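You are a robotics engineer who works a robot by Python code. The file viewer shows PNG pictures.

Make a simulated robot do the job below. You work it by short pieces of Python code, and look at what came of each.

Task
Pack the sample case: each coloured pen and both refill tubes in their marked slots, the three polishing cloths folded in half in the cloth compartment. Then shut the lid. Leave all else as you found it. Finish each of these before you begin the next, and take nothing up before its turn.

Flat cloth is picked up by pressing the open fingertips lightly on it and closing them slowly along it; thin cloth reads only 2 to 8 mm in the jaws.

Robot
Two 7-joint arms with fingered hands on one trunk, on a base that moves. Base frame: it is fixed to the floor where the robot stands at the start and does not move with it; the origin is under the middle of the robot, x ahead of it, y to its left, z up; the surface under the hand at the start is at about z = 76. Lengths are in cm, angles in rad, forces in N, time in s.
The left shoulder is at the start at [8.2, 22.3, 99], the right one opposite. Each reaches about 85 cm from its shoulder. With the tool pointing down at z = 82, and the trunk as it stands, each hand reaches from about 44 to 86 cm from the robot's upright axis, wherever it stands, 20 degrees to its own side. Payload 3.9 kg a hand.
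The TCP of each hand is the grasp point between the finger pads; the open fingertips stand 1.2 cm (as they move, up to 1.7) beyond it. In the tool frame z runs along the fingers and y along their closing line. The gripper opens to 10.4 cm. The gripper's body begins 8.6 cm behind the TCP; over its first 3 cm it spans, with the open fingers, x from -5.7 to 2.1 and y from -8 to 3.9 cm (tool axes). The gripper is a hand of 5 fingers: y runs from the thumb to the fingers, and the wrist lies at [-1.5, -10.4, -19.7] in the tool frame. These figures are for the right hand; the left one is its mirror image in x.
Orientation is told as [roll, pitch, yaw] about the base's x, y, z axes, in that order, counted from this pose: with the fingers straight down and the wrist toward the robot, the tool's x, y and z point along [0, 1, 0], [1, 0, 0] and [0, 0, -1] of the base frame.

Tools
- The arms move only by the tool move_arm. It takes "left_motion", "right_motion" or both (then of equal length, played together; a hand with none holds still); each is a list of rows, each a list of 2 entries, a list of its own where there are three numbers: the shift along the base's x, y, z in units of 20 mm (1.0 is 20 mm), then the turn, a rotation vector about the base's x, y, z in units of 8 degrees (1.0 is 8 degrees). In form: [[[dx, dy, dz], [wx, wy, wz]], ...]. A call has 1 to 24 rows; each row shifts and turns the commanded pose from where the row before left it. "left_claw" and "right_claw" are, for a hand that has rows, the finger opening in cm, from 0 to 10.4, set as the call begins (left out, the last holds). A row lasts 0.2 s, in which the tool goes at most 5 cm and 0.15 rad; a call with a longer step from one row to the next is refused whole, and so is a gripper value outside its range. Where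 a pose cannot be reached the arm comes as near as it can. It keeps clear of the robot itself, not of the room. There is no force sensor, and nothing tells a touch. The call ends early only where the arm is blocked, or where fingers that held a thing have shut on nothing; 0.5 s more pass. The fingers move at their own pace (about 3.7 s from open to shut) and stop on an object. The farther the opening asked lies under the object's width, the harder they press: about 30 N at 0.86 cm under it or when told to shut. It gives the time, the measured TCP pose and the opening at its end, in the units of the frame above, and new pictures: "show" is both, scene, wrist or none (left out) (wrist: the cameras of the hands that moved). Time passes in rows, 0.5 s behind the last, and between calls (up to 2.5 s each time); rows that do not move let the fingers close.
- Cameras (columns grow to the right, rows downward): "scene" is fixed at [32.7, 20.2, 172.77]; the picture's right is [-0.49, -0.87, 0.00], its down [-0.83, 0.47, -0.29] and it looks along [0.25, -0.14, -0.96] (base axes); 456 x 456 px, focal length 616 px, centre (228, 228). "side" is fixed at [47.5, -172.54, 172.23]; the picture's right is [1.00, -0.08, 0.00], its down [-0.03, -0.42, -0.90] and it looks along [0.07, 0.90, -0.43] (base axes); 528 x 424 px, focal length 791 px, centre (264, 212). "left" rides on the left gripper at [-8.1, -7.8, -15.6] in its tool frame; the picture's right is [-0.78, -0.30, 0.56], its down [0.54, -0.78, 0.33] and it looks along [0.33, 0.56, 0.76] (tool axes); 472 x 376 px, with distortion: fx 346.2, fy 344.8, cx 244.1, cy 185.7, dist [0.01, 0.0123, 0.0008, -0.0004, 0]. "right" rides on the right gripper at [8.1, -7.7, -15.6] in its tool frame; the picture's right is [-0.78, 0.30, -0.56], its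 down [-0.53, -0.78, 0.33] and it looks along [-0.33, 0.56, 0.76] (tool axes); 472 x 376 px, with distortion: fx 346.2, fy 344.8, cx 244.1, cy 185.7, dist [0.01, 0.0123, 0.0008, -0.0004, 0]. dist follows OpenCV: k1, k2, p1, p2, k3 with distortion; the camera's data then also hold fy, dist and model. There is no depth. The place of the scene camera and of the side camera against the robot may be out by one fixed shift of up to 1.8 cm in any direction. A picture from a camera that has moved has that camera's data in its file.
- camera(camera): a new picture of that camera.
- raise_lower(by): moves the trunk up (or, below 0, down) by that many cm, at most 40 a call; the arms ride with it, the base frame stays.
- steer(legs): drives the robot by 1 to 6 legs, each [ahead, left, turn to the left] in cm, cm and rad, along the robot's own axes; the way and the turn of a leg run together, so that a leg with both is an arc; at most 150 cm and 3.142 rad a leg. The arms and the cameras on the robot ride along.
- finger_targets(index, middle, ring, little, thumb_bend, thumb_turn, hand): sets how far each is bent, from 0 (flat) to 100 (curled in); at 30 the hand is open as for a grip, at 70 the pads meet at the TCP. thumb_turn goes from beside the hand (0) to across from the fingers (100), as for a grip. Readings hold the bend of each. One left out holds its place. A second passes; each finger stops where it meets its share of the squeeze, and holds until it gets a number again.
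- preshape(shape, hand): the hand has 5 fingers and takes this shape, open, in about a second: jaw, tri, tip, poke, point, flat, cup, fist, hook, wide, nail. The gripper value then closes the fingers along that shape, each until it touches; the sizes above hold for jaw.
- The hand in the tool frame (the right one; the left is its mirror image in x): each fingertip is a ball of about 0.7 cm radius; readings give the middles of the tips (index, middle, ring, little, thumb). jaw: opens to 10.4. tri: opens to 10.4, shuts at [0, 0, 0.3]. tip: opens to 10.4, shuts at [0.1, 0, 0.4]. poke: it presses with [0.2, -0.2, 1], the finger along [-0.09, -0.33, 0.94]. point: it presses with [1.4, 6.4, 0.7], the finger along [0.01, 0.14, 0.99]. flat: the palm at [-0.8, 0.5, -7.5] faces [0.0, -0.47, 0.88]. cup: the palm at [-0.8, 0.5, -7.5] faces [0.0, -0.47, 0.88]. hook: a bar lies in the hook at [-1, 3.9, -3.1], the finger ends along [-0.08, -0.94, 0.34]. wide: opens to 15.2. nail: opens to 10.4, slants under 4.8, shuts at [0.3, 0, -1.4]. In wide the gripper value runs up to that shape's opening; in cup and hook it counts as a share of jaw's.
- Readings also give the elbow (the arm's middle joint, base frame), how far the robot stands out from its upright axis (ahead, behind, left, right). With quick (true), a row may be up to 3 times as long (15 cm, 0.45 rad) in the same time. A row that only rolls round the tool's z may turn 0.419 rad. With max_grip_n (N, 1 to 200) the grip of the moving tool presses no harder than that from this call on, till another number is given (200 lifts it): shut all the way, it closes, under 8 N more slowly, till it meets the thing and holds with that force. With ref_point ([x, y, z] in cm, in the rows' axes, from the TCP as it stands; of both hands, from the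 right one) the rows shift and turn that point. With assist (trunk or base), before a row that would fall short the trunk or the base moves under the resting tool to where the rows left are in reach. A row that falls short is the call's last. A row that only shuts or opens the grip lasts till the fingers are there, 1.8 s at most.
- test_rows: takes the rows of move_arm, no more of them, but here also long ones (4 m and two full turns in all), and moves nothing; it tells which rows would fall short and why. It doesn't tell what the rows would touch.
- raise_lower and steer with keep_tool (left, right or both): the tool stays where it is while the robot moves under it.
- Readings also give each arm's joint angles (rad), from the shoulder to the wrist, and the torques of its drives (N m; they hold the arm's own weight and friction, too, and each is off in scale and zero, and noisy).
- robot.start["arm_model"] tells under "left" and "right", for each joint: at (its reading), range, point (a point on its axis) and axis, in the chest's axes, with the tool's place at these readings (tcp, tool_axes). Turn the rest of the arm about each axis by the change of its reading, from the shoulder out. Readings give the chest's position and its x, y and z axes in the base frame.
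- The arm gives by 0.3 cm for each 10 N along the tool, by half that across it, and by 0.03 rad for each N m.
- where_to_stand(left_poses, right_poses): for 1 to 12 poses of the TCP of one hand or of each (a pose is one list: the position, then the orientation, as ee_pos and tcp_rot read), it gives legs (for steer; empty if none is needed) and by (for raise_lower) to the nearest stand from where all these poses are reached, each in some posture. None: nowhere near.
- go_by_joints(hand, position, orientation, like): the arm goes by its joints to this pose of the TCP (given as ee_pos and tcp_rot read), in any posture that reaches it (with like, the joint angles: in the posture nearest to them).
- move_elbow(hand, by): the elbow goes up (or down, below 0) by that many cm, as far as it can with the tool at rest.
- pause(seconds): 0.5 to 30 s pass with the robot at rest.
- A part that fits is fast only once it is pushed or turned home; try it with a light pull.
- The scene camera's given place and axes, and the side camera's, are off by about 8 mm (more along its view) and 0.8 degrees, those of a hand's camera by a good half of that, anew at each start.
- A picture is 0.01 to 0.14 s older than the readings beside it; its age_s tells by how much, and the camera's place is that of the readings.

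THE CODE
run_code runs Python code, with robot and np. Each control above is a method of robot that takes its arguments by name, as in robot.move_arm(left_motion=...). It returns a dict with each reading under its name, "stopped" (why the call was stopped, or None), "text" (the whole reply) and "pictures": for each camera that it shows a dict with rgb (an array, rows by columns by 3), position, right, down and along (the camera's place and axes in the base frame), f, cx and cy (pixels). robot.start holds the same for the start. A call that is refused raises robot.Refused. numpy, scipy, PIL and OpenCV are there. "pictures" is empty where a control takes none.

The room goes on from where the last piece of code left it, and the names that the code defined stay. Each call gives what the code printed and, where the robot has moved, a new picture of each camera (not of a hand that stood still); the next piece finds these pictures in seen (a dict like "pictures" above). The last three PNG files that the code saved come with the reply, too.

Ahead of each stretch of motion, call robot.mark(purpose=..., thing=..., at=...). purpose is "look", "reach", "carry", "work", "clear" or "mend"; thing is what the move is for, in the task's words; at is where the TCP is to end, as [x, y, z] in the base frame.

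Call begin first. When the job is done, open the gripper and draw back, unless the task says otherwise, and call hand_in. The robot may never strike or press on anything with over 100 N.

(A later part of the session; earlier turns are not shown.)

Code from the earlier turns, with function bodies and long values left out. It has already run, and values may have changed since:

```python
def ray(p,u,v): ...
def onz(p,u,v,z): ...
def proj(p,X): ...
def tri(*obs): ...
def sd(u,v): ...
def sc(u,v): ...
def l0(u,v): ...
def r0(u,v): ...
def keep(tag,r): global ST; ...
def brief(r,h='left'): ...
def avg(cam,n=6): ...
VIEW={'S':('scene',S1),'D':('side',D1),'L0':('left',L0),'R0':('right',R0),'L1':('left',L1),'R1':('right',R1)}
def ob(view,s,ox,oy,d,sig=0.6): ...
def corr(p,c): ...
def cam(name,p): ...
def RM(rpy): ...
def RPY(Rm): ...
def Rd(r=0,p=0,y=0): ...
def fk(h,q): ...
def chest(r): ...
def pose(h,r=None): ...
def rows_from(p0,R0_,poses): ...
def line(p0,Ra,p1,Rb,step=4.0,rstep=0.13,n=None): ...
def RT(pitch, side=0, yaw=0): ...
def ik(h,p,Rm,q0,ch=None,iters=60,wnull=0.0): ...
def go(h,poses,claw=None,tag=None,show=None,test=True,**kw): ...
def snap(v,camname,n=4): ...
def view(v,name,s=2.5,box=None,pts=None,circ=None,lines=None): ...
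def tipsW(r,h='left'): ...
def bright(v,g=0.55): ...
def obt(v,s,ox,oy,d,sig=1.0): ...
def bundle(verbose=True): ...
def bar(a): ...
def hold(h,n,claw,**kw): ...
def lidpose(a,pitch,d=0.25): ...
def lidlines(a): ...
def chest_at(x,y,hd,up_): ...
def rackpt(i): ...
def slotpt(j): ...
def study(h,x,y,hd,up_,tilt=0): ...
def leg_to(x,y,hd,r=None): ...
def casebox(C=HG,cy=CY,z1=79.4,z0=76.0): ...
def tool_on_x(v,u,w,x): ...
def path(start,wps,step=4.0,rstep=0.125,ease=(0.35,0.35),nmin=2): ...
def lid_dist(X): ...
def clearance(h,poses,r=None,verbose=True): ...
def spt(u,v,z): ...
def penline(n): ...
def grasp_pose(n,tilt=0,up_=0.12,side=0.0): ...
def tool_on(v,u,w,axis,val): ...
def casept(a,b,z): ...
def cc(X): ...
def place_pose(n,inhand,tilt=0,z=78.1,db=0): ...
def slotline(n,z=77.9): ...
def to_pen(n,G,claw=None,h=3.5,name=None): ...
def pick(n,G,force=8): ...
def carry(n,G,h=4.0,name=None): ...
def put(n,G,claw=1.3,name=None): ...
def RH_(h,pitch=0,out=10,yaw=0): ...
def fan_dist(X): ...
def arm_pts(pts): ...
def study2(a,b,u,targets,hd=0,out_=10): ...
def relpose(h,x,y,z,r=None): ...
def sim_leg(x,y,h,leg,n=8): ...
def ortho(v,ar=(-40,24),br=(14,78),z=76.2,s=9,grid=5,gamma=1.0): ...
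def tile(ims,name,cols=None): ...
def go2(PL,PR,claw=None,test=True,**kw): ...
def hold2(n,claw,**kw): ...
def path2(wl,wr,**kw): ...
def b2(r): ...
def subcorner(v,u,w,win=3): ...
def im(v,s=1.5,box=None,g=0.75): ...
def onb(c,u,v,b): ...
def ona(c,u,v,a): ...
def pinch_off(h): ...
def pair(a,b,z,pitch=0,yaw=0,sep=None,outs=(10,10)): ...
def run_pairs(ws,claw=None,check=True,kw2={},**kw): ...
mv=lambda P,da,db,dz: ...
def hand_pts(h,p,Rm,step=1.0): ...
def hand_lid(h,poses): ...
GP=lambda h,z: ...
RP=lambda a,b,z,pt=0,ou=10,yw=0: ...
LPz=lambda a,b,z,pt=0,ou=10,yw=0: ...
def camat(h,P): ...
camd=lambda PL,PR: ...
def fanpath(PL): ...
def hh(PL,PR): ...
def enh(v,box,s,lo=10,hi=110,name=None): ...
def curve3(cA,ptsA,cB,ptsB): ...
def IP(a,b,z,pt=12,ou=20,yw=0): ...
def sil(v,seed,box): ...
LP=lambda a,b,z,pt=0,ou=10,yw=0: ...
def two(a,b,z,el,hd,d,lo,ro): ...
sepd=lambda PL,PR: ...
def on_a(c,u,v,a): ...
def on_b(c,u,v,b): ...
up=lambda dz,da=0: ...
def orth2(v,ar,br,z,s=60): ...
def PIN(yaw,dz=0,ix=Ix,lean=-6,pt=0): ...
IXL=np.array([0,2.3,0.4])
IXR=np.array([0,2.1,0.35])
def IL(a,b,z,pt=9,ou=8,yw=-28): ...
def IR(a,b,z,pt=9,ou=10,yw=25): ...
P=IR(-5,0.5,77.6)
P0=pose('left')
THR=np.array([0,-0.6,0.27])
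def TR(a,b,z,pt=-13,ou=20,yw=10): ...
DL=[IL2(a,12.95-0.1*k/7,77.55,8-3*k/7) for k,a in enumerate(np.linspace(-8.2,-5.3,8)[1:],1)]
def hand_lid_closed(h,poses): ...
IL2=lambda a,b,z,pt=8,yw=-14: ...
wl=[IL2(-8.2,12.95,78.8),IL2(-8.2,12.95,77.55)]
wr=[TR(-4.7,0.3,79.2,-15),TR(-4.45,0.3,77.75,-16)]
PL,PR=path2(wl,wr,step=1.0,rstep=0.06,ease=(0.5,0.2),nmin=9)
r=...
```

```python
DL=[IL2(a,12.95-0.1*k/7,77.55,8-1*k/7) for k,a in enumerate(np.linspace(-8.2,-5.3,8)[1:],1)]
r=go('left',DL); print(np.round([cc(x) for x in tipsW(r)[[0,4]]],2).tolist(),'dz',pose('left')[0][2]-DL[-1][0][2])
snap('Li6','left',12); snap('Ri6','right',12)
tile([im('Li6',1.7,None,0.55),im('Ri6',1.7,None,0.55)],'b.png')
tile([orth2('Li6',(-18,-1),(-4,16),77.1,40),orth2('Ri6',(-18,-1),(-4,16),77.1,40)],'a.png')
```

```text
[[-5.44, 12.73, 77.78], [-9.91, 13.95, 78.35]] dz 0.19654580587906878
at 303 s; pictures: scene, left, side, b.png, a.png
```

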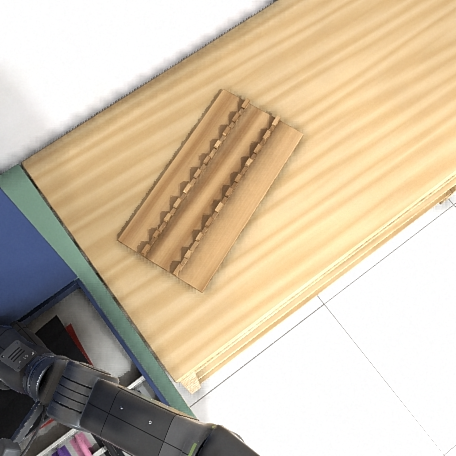

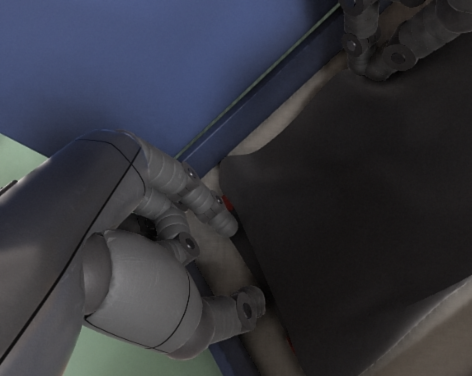

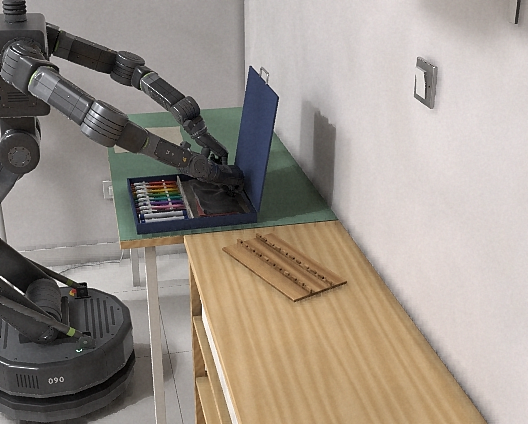

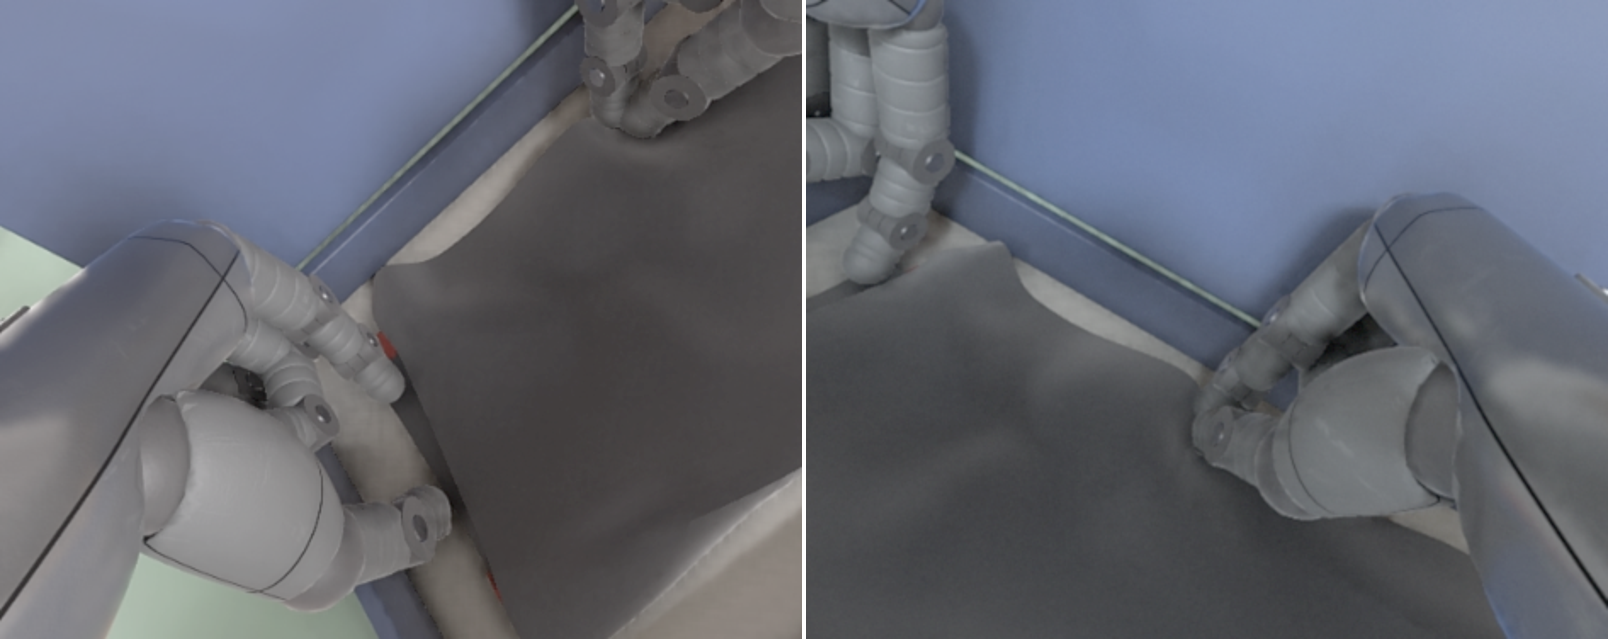

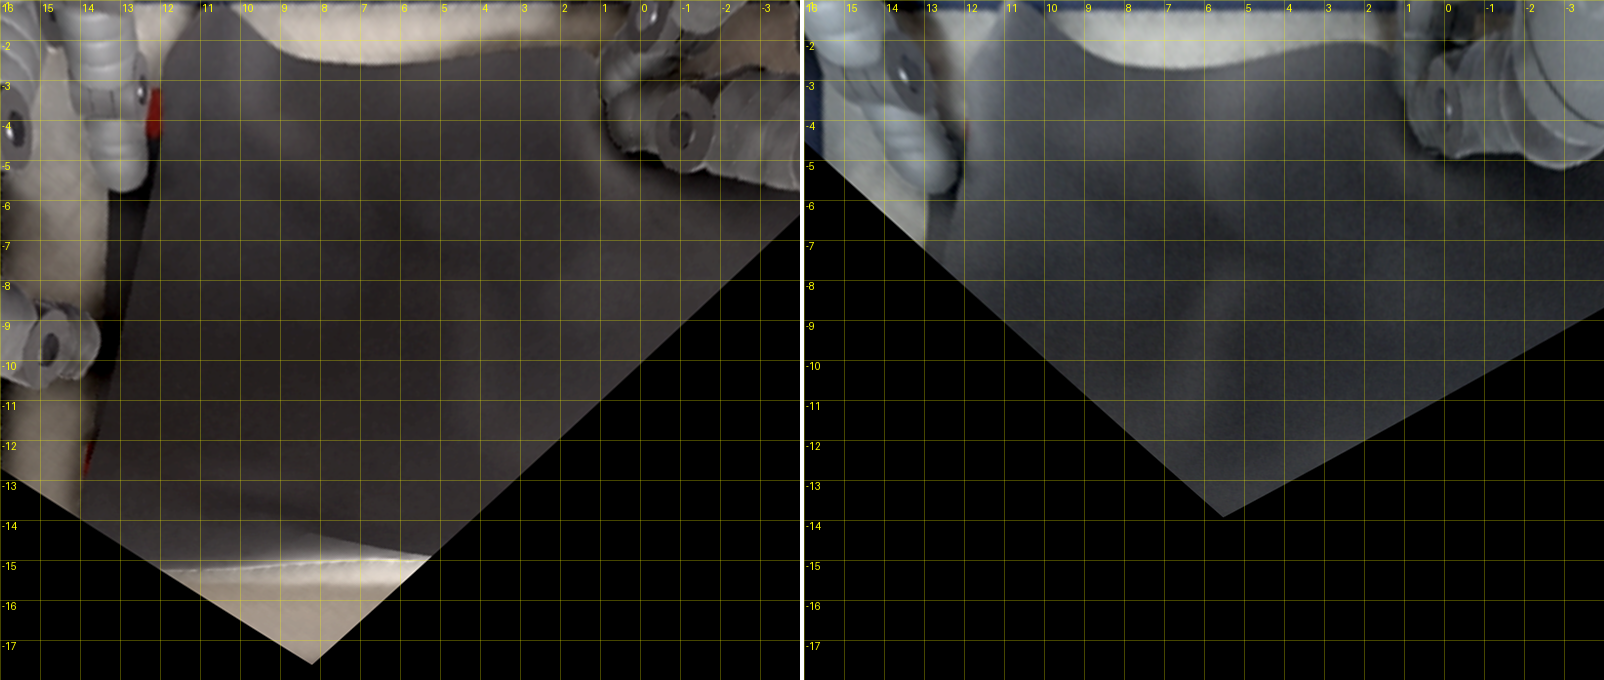

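```python
snap('Li6','left',24); snap('Ri6','right',24)
tile([enh('Li6',(190,120,310,260),7,10,110),enh('Ri6',(10,115,170,205),7,10,110)],'a.png')
La,Ra=cam(*VIEW['Li6']),cam(*VIEW['Ri6'])
for nm,obs in dict(top=[(La,226,156),(Ra,114,142)],bend=[(La,250,153),(Ra,130,172)]).items():
    X,e=tri(*obs); print(nm,cc(X),e)
```

```text
top [-1.89 10.24 78.12] [0.05, 0.05]
bend [-1.55  9.06 76.08] [0.05, 0.05]
at 303 s; pictures: none, as the robot has not moved
```

```python
tile([enh('Li6',(190,120,310,260),6.5,10,110),enh('Ri6',(10,115,170,205),6.5,10,110)],'corner.png')
```

```text
at 303 s; pictures: none, as the robot has not moved
```

```python
tile([enh('Li6',(190,120,310,260),6,10,110),enh('Ri6',(10,115,160,205),6,10,110)],'corner.png')
```

```text
at 303 s; pictures: corner.png
```

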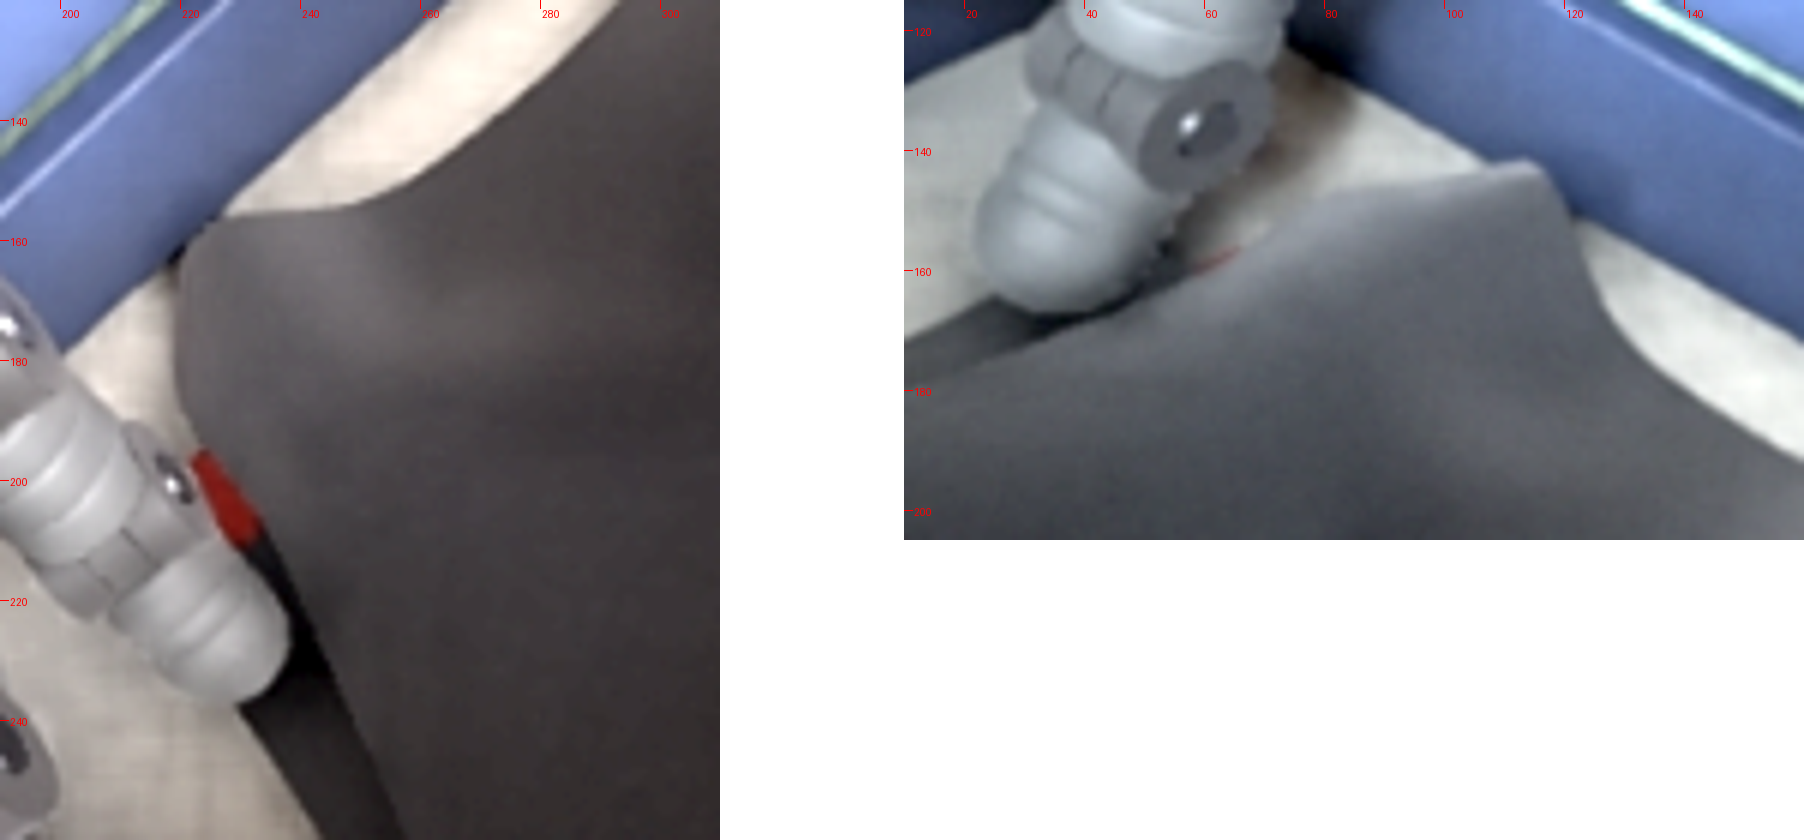

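```python
TM=np.array([0,-0.05,0.37])
def CP(a,b,z,yw=-95,ln=-33,pt=0): Rm=RH_('left',pt,ln,yw); return (casept(a,b,z)-Rm@TM,Rm)
for ln in (-25,-33,-40):
    P=CP(-2.85,10.4,77.8,ln=ln); X,rad=hand_pts('left',*P); d=lid_dist(X)-rad-0.3
    print(ln,np.round(d,1).tolist(),np.round([cc(x) for x in X[[15,18,22,23]]],1).tolist())
P0=pose('left')
wl=[mv(P0,-0.1,0,1.3),(casept(-6.5,12.5,82),RH_('left',4,-12,-50)),CP(-4,10.4,80)]
wr=[mv(pose('right'),-0.3,0,1.5),RP(-9,-4,84,-12,16,6),RP(-17,-7.5,87,-6,10,0)]
PL,PR=path2(wl,wr,step=1.8,rstep=0.11)
print(len(PL),hh(PL,PR),hand_lid('left',PL),hand_lid_closed('right',PR).min()); clearance('left',PL)
t=robot.test_rows(left_motion=rows_from(*pose('left'),PL),right_motion=rows_from(*pose('right'),PR)); print(t['text'][:200])
print(np.round(proj(camat('right',PR[-1]),np.array([casept(-2.8,10.4,77.5)]))))
```

```text
-25 [2.4, 3.0, 3.7, 0.6, 0.8, 4.8, 5.4, 6.1, 3.0, 3.2, 7.2, 7.8, 8.5, 5.4, 5.6, 2.5, 2.8, 3.8, 2.1, 2.2, 4.2, 4.8, 5.7, 14.5] [[-3.0, 8.1, 77.8], [-2.7, 12.7, 77.9], [-9.0, 21.3, 96.6], [-16.2, 19.3, 88.9]]
-33 [3.7, 4.5, 5.5, 1.5, 1.9, 5.9, 6.7, 7.7, 3.7, 4.0, 8.0, 8.9, 9.9, 5.8, 6.2, 2.5, 2.9, 4.2, 2.1, 2.5, 5.0, 6.5, 8.0, 15.6] [[-3.0, 8.1, 77.8], [-2.7, 12.7, 77.9], [-11.6, 21.6, 95.4], [-17.6, 19.5, 86.8]]
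-40 [4.9, 5.9, 7.0, 2.4, 2.8, 6.8, 7.8, 9.0, 4.3, 4.7, 8.7, 9.7, 10.9, 6.2, 6.6, 2.5, 3.1, 4.5, 2.1, 2.7, 5.6, 7.9, 9.8, 16.2] [[-3.0, 8.1, 77.8], [-2.7, 12.7, 77.9], [-13.7, 21.7, 94.1], [-18.6, 19.6, 84.8]]
17 [3.9, 3.7, 3.4, 3.4, 3.9, 4.6, 5.6, 6.8, 8.2, 9.7, 11.3, 11.8, 12.5, 13.0, 13.6, 14.2, 14.6] [2.5 2.5 2.3 2.2 2.1 2.2 2.3 2.3 2.2 2.3 2.3 2.4 2.6 2.7 2.8 2.9 2.8] 0.9
rows 17 min arm-lid 1.2 at 0 tcp-lid 4.3 lowest arm z 86.0 ik err 0.01
every row is in reach
left fingertips at the last pose, as now bent (base frame): [[54.2, 52.3, 79.6], [51.9, 54.8, 84.4], [52.8, 55.3, 86.0], [53.4, 55.3, 87.2], [53.8, 57.0, 79.7]]
right fingertips 
[[63. 66.]]
at 303 s; pictures: scene, side
```

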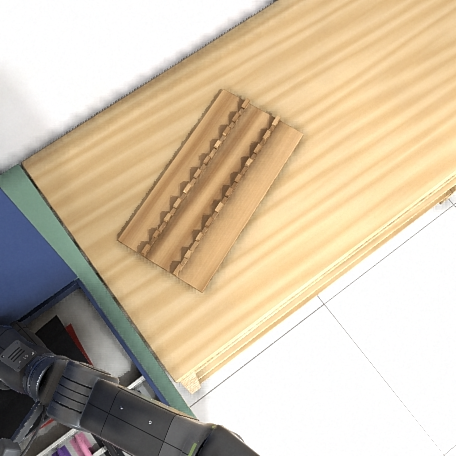

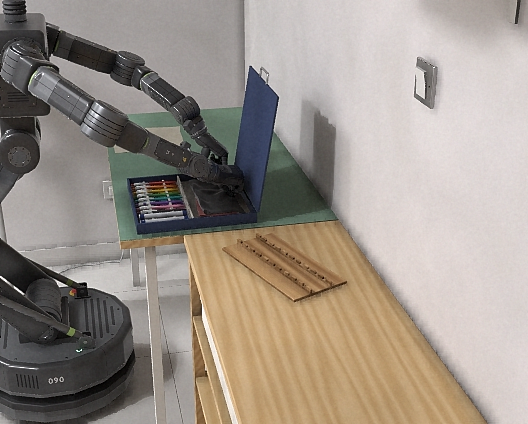

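```python
robot.mark(purpose='mend',thing='grey polishing cloth',at=[float(x) for x in CP(-2.85,10.4,77.8)[0]])
r=keep('m2',robot.move_arm(left_motion=rows_from(*pose('left'),PL),right_motion=rows_from(*pose('right'),PR),right_claw=5.0)); print(r['stopped']); b2(r)
snap('Li7','left',16); snap('Ri7','right',16); snap('Di7','scene',8)
tile([im('Li7',1.7,None,0.55),im('Ri7',1.7,None,0.55)],'b.png')
tile([orth2('Li7',(-18,0),(2,17),77.1,45),orth2('Ri7',(-18,0),(2,17),77.1,45)],'a.png')
```

```text
None
left [-4.15 10.44 79.98] [0.581, 0.004, -1.494] w 3.15 tips [0.01, 2.38, 0.33] [0.03, -2.43, 0.36] elbow [-29.6   45.58 106.1 ]
right [-16.77  -7.71  87.09] [0.173, -0.11, 0.159] w 4.97 tips [0.06, 3.21, 0.35] [-0.04, -3.28, 0.32] elbow [-53.45 -27.92 114.9 ]
t 306.7 fan 13.5 chest z 118.93
at 307 s; pictures: scene, right, left, side, b.png, a.png
```

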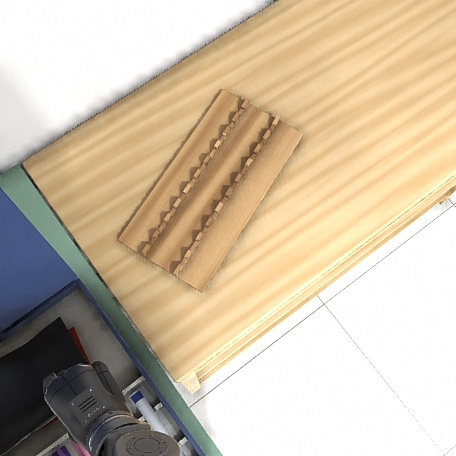

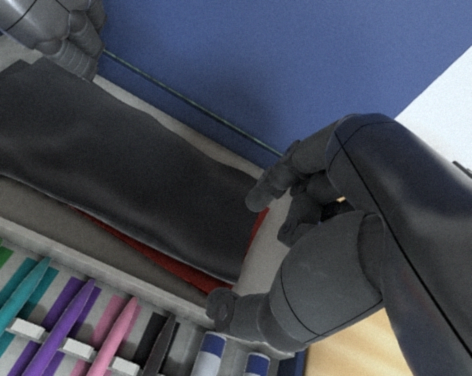

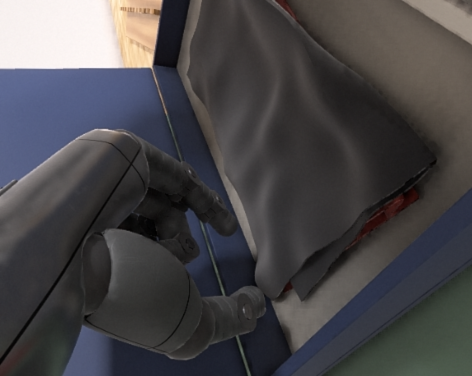

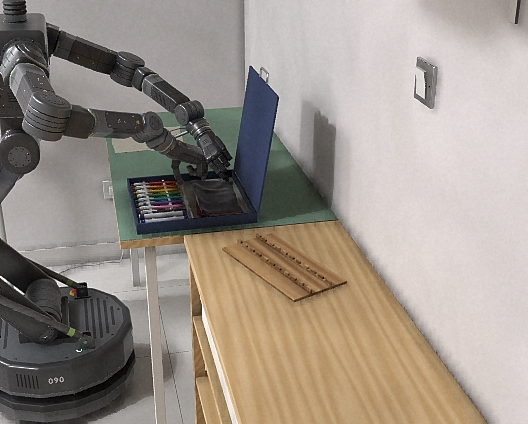

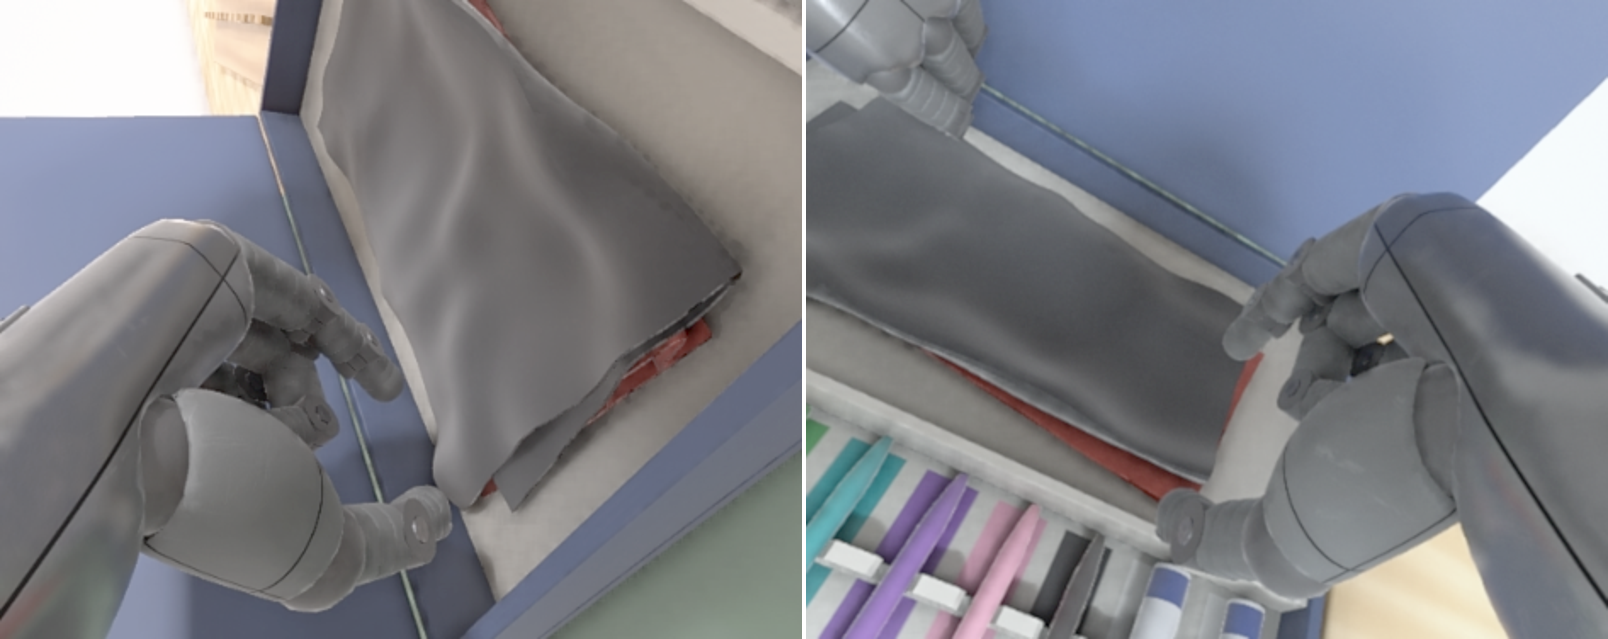

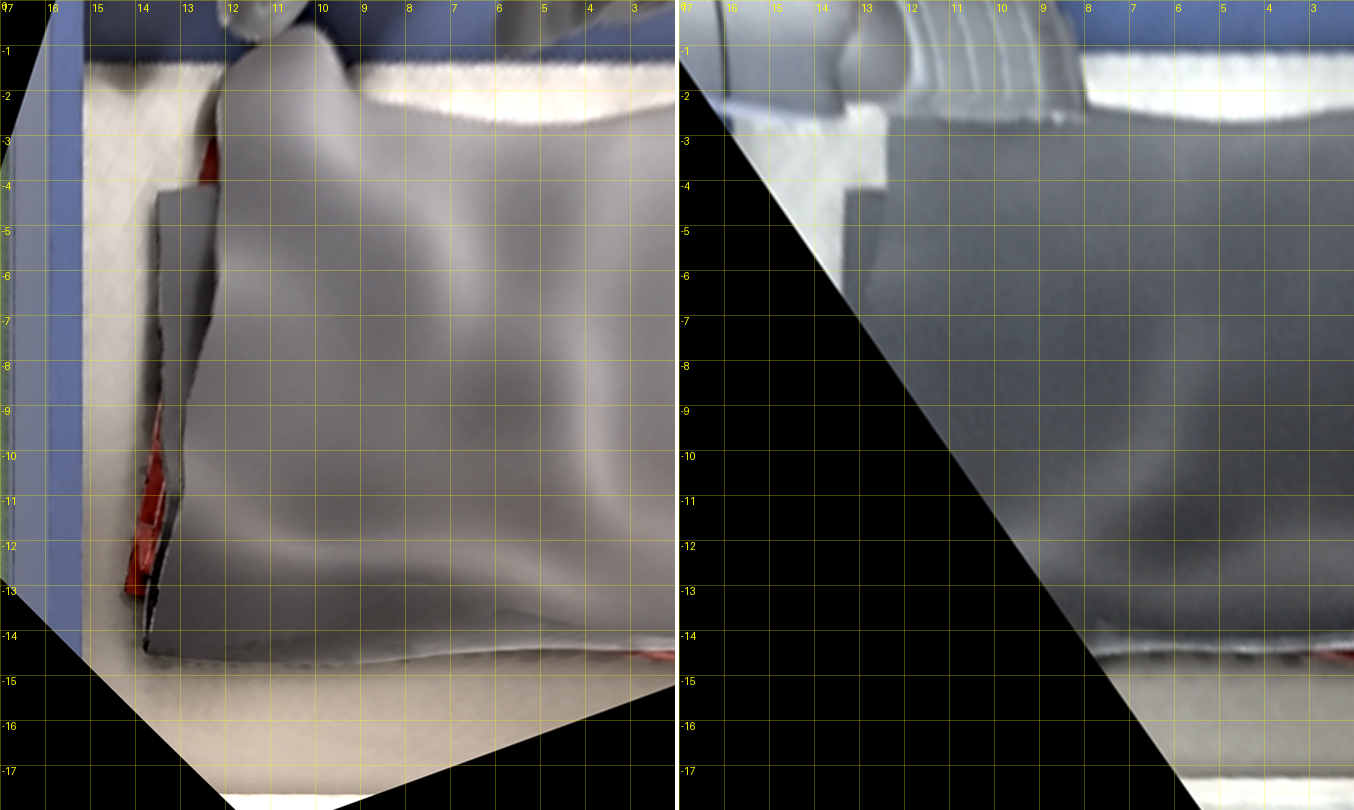

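```python
TM=np.array([0.02,-0.03,0.35])
P=CP(-2.62,10.65,77.70,yw=-97,ln=-30,pt=1); print(np.round([cc(P[0]+P[1]@np.array(t)) for t in (ST['left_fingertips'][0],ST['left_fingertips'][4])],2).tolist(),hand_lid('left',[P]))
PL=path(pose('left'),[CP(-2.9,10.65,78.7,-97,-30,1),P],step=0.8,ease=(0.6,0.25))
robot.mark(purpose='mend',thing='grey polishing cloth',at=[float(x) for x in P[0]])
r=go('left',PL); print(np.round([cc(x) for x in tipsW(r)[[0,4]]],2).tolist(),'dz',pose('left')[0][2]-P[0][2])
snap('Li8','left',12); enh('Li8',(190,170,340,350),5,10,150,'a.png')
```

```text
[[-2.93, 8.26, 77.67], [-2.31, 13.03, 77.74]] [1.]
[[-3.05, 8.27, 77.64], [-2.42, 12.98, 77.81]] dz 0.07745932277241252
at 308 s; pictures: scene, left, side, a.png
```

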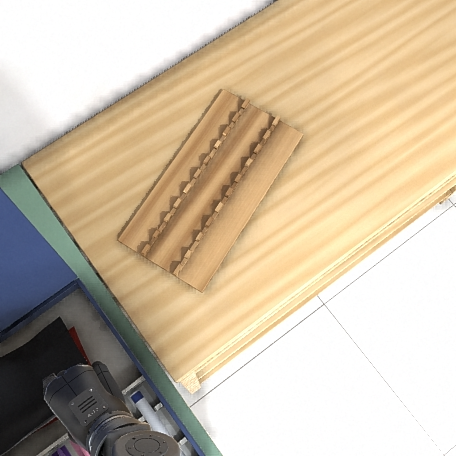

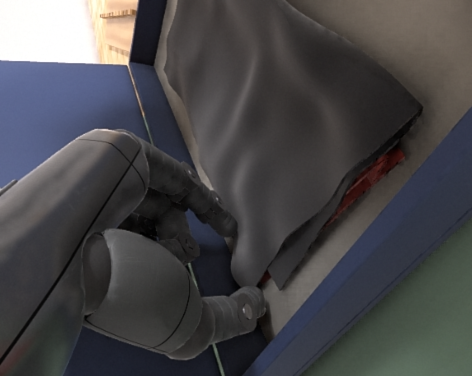

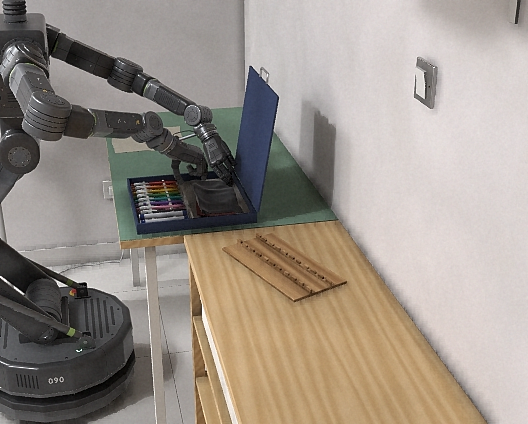

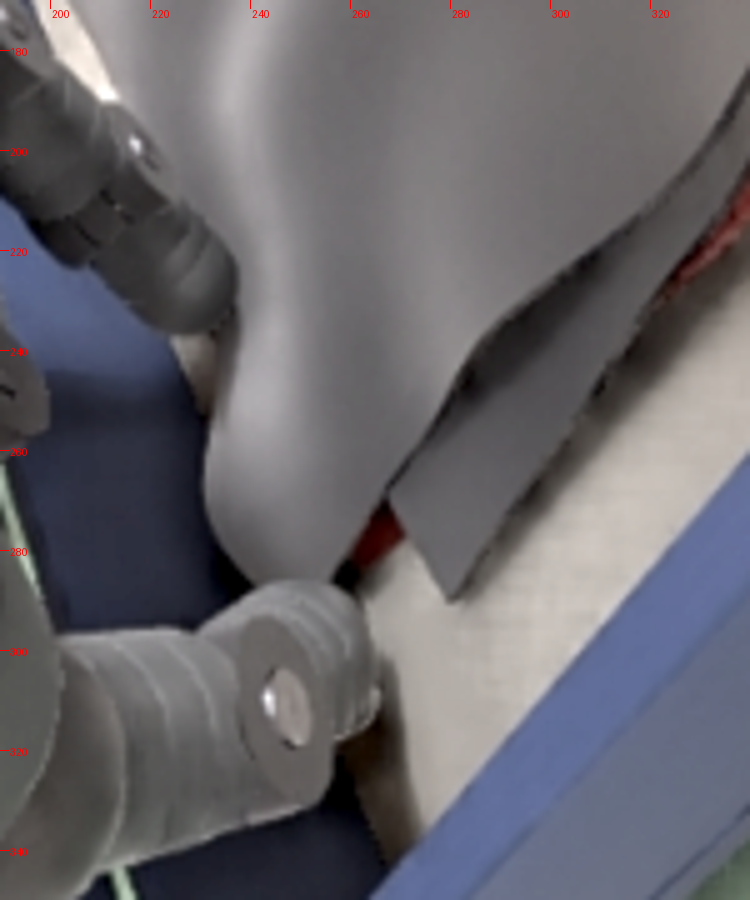

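```python
P0=(P[0]+[0,0,-0.02],P[1]); yv=P[1][:,1]*[1,1,0]
PL=[(P0[0]+yv*min(1.6,0.27*k),P0[1]) for k in range(1,10)]
r=go('left',PL,claw=0,max_grip_n=12); print(np.round([cc(x) for x in tipsW(r)[[0,4]]],2).tolist(),'dz',pose('left')[0][2]-P[0][2],r['left_grip_width'],r['left_fingertips'][0],r['left_fingertips'][4])
snap('Li9','left',12); enh('Li9',(190,150,380,350),4.5,10,150,'a.png')
```

```text
[[-2.81, 8.68, 77.59], [-2.49, 9.9, 77.86]] dz 0.08745932277241764 0.0 [-0.11, 0.28, 0.5] [0.16, -0.97, 0.36]
at 310 s; pictures: scene, left, side, a.png
```

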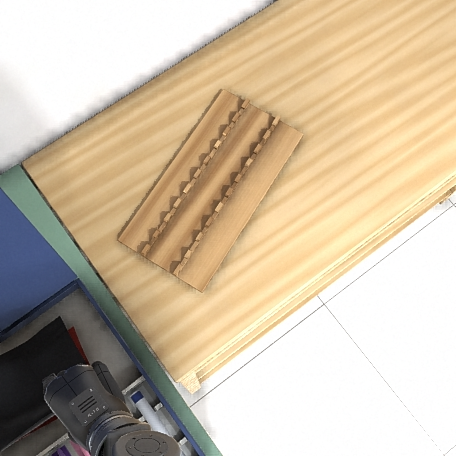

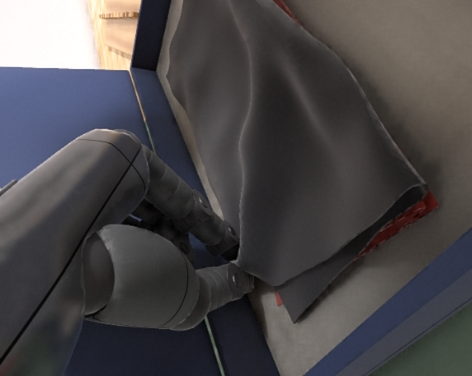

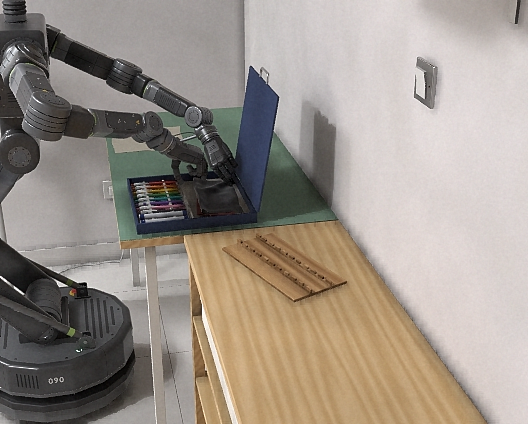

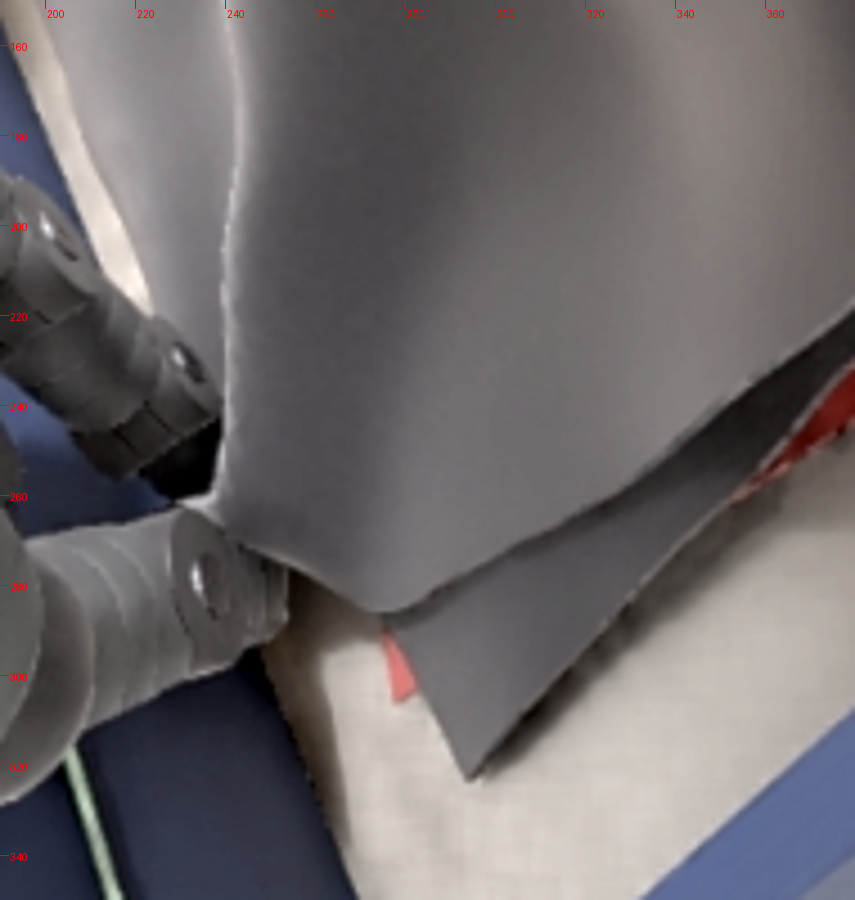

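```python
TM=pinch_off('left'); print(cc(pose('left')[0]+pose('left')[1]@TM))
wl=[CP(a,b,z,-97,ln,1) for a,b,z,ln in ((-3.4,9.0,79.6,-29),(-6.2,7.8,81.9,-24),(-8.2,7.3,82.4,-20))]
PL=path(pose('left'),wl,step=1.1,ease=(0.3,0.4))
robot.mark(purpose='mend',thing='grey polishing cloth',at=[float(x) for x in CP(-5.4,9.4,78.7)[0]])
r=go('left',PL); print(r['left_fingertips'][0],r['left_fingertips'][4])
snap('Lj0','left',12); snap('Rj0','right',12); snap('Sj0','side',12)
tile([im('Lj0',1.7,None,0.55),im('Rj0',1.7,None,0.55)],'b.png'); enh('Sj0',(170,160,270,230),12,10,160,'c.png')
```

```text
[-2.65  9.29 77.73]
[-0.11, 0.28, 0.5] [0.15, -0.9, 0.34]
at 313 s; pictures: scene, left, side, b.png, c.png
```

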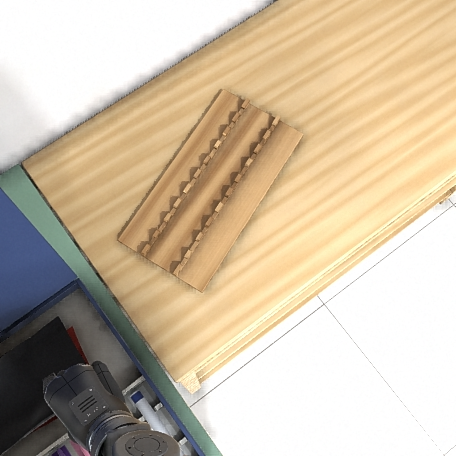

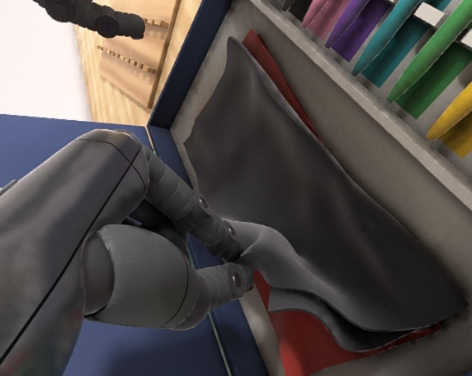

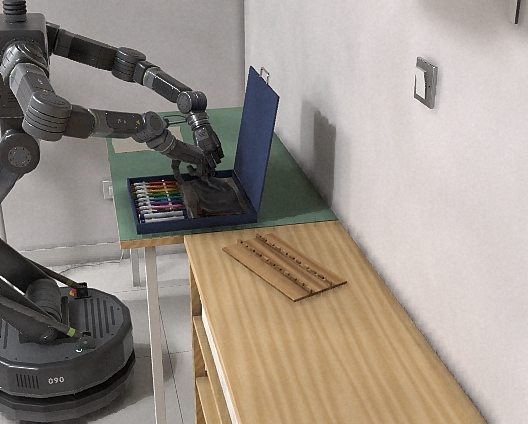

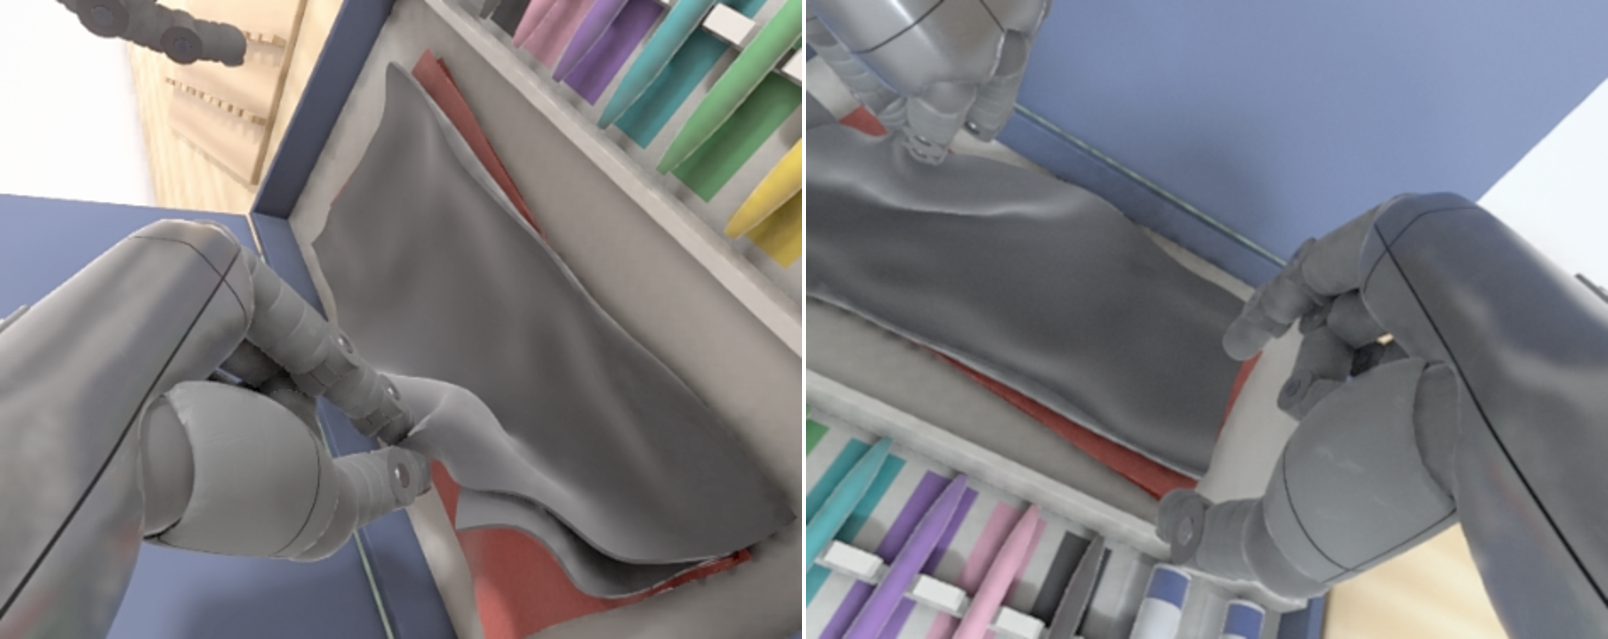

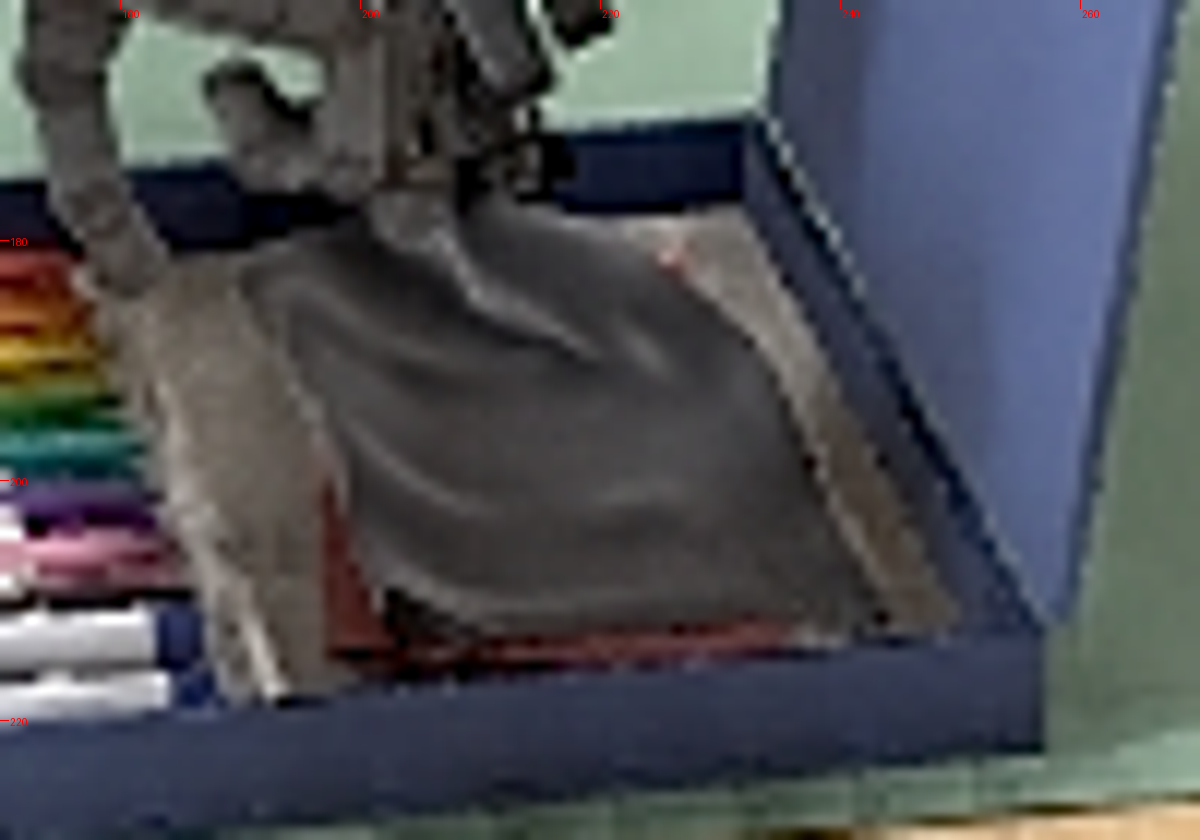

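```python
snap('Lj0','left',24); enh('Lj0',(200,190,472,376),5,10,140,'a.png')
Lj=cam(*VIEW['Lj0'])
for nm,(u,v) in dict(NL=(268.5,310),redc=(285,375),foldL=(467,305)).items(): print(nm,[cc(onz(Lj,u,v,z)).round(1).tolist() for z in (77.3,78,79,80)])
```

```text
NL [[-3.9, 8.1, 77.3], [-4.6, 8.4, 78.0], [-5.7, 8.9, 79.0], [-6.7, 9.4, 80.0]]
redc [[-2.9, 11.9, 77.3], [-3.6, 12.1, 78.0], [-4.7, 12.4, 79.0], [-5.8, 12.6, 80.0]]
foldL [[-14.7, 14.1, 77.3], [-15.0, 14.2, 78.0], [-15.4, 14.3, 79.0], [-15.7, 14.4, 80.0]]
at 313 s; pictures: a.png
```

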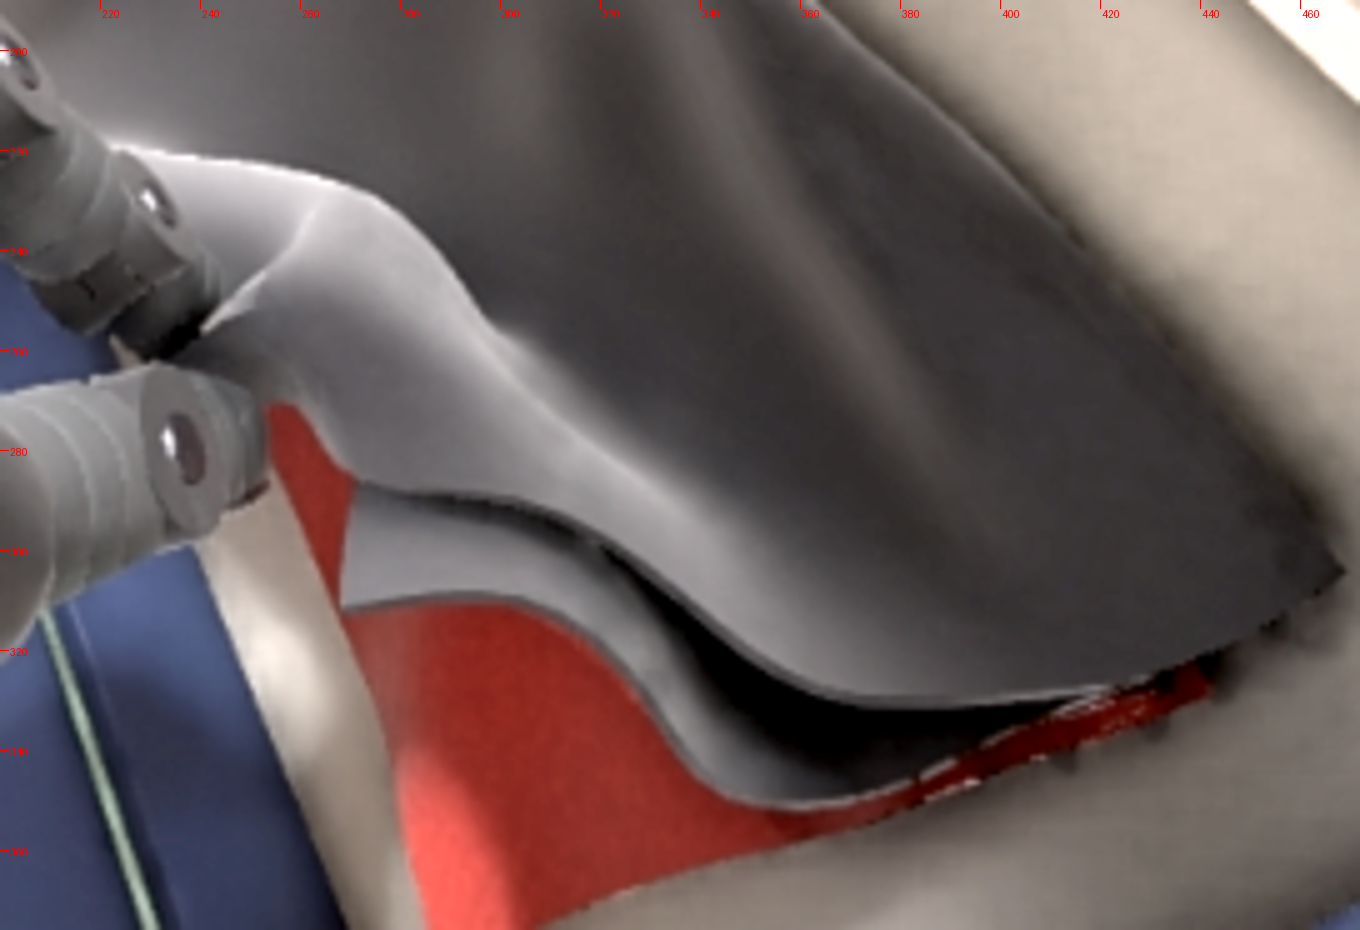

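```python
wl=[CP(a,b,z,-97,ln,1) for a,b,z,ln in ((-6.2,8.1,81.6,-24),(-3.9,9.1,79.6,-28),(-3.05,9.4,77.95,-30))]
PL=path(pose('left'),wl,step=1.0,ease=(0.4,0.25)); print(hand_lid('left',PL).min())
robot.mark(purpose='mend',thing='grey polishing cloth',at=[float(x) for x in PL[-1][0]])
r=go('left',PL)
P0=PL[-1]; yv=P0[1][:,1]*[1,1,0]
PL=[(P0[0]-yv*min(1.7,0.27*k)+[0,0,0.03*k],P0[1]) for k in range(1,8)]
PL+=path(PL[-1],[mv(PL[-1],-0.7,0,1.5),CP(-6.5,11,82,-90,-26,0)],step=1.2,ease=(0.4,0.4))
r=go('left',PL,claw=3.4); b2(r)
snap('Lj1','left',16); snap('Rj1','right',16); snap('Sj1','side',12)
tile([im('Lj1',1.7,None,0.55),im('Rj1',1.7,None,0.55)],'b.png'); enh('Sj1',(170,160,270,230),12,10,160,'c.png')
tile([orth2('Lj1',(-18,0),(2,17),77.3,45),orth2('Rj1',(-18,0),(2,17),77.3,45)],'a.png')
```

```text
1.6
left [-6.79 10.61 82.39] [0.457, -0.002, -1.417] w 3.46 tips [0.0, 2.36, 0.39] [-0.02, -2.5, 0.34] elbow [-28.7   46.85 108.4 ]
right [-16.74  -7.69  87.09] [0.173, -0.108, 0.159] w 4.97 tips [0.06, 3.21, 0.35] [-0.04, -3.28, 0.32] elbow [-53.36 -27.93 115.  ]
t 318.5 fan 13.5 chest z 119.06
at 319 s; pictures: scene, left, side, b.png, c.png, a.png
```

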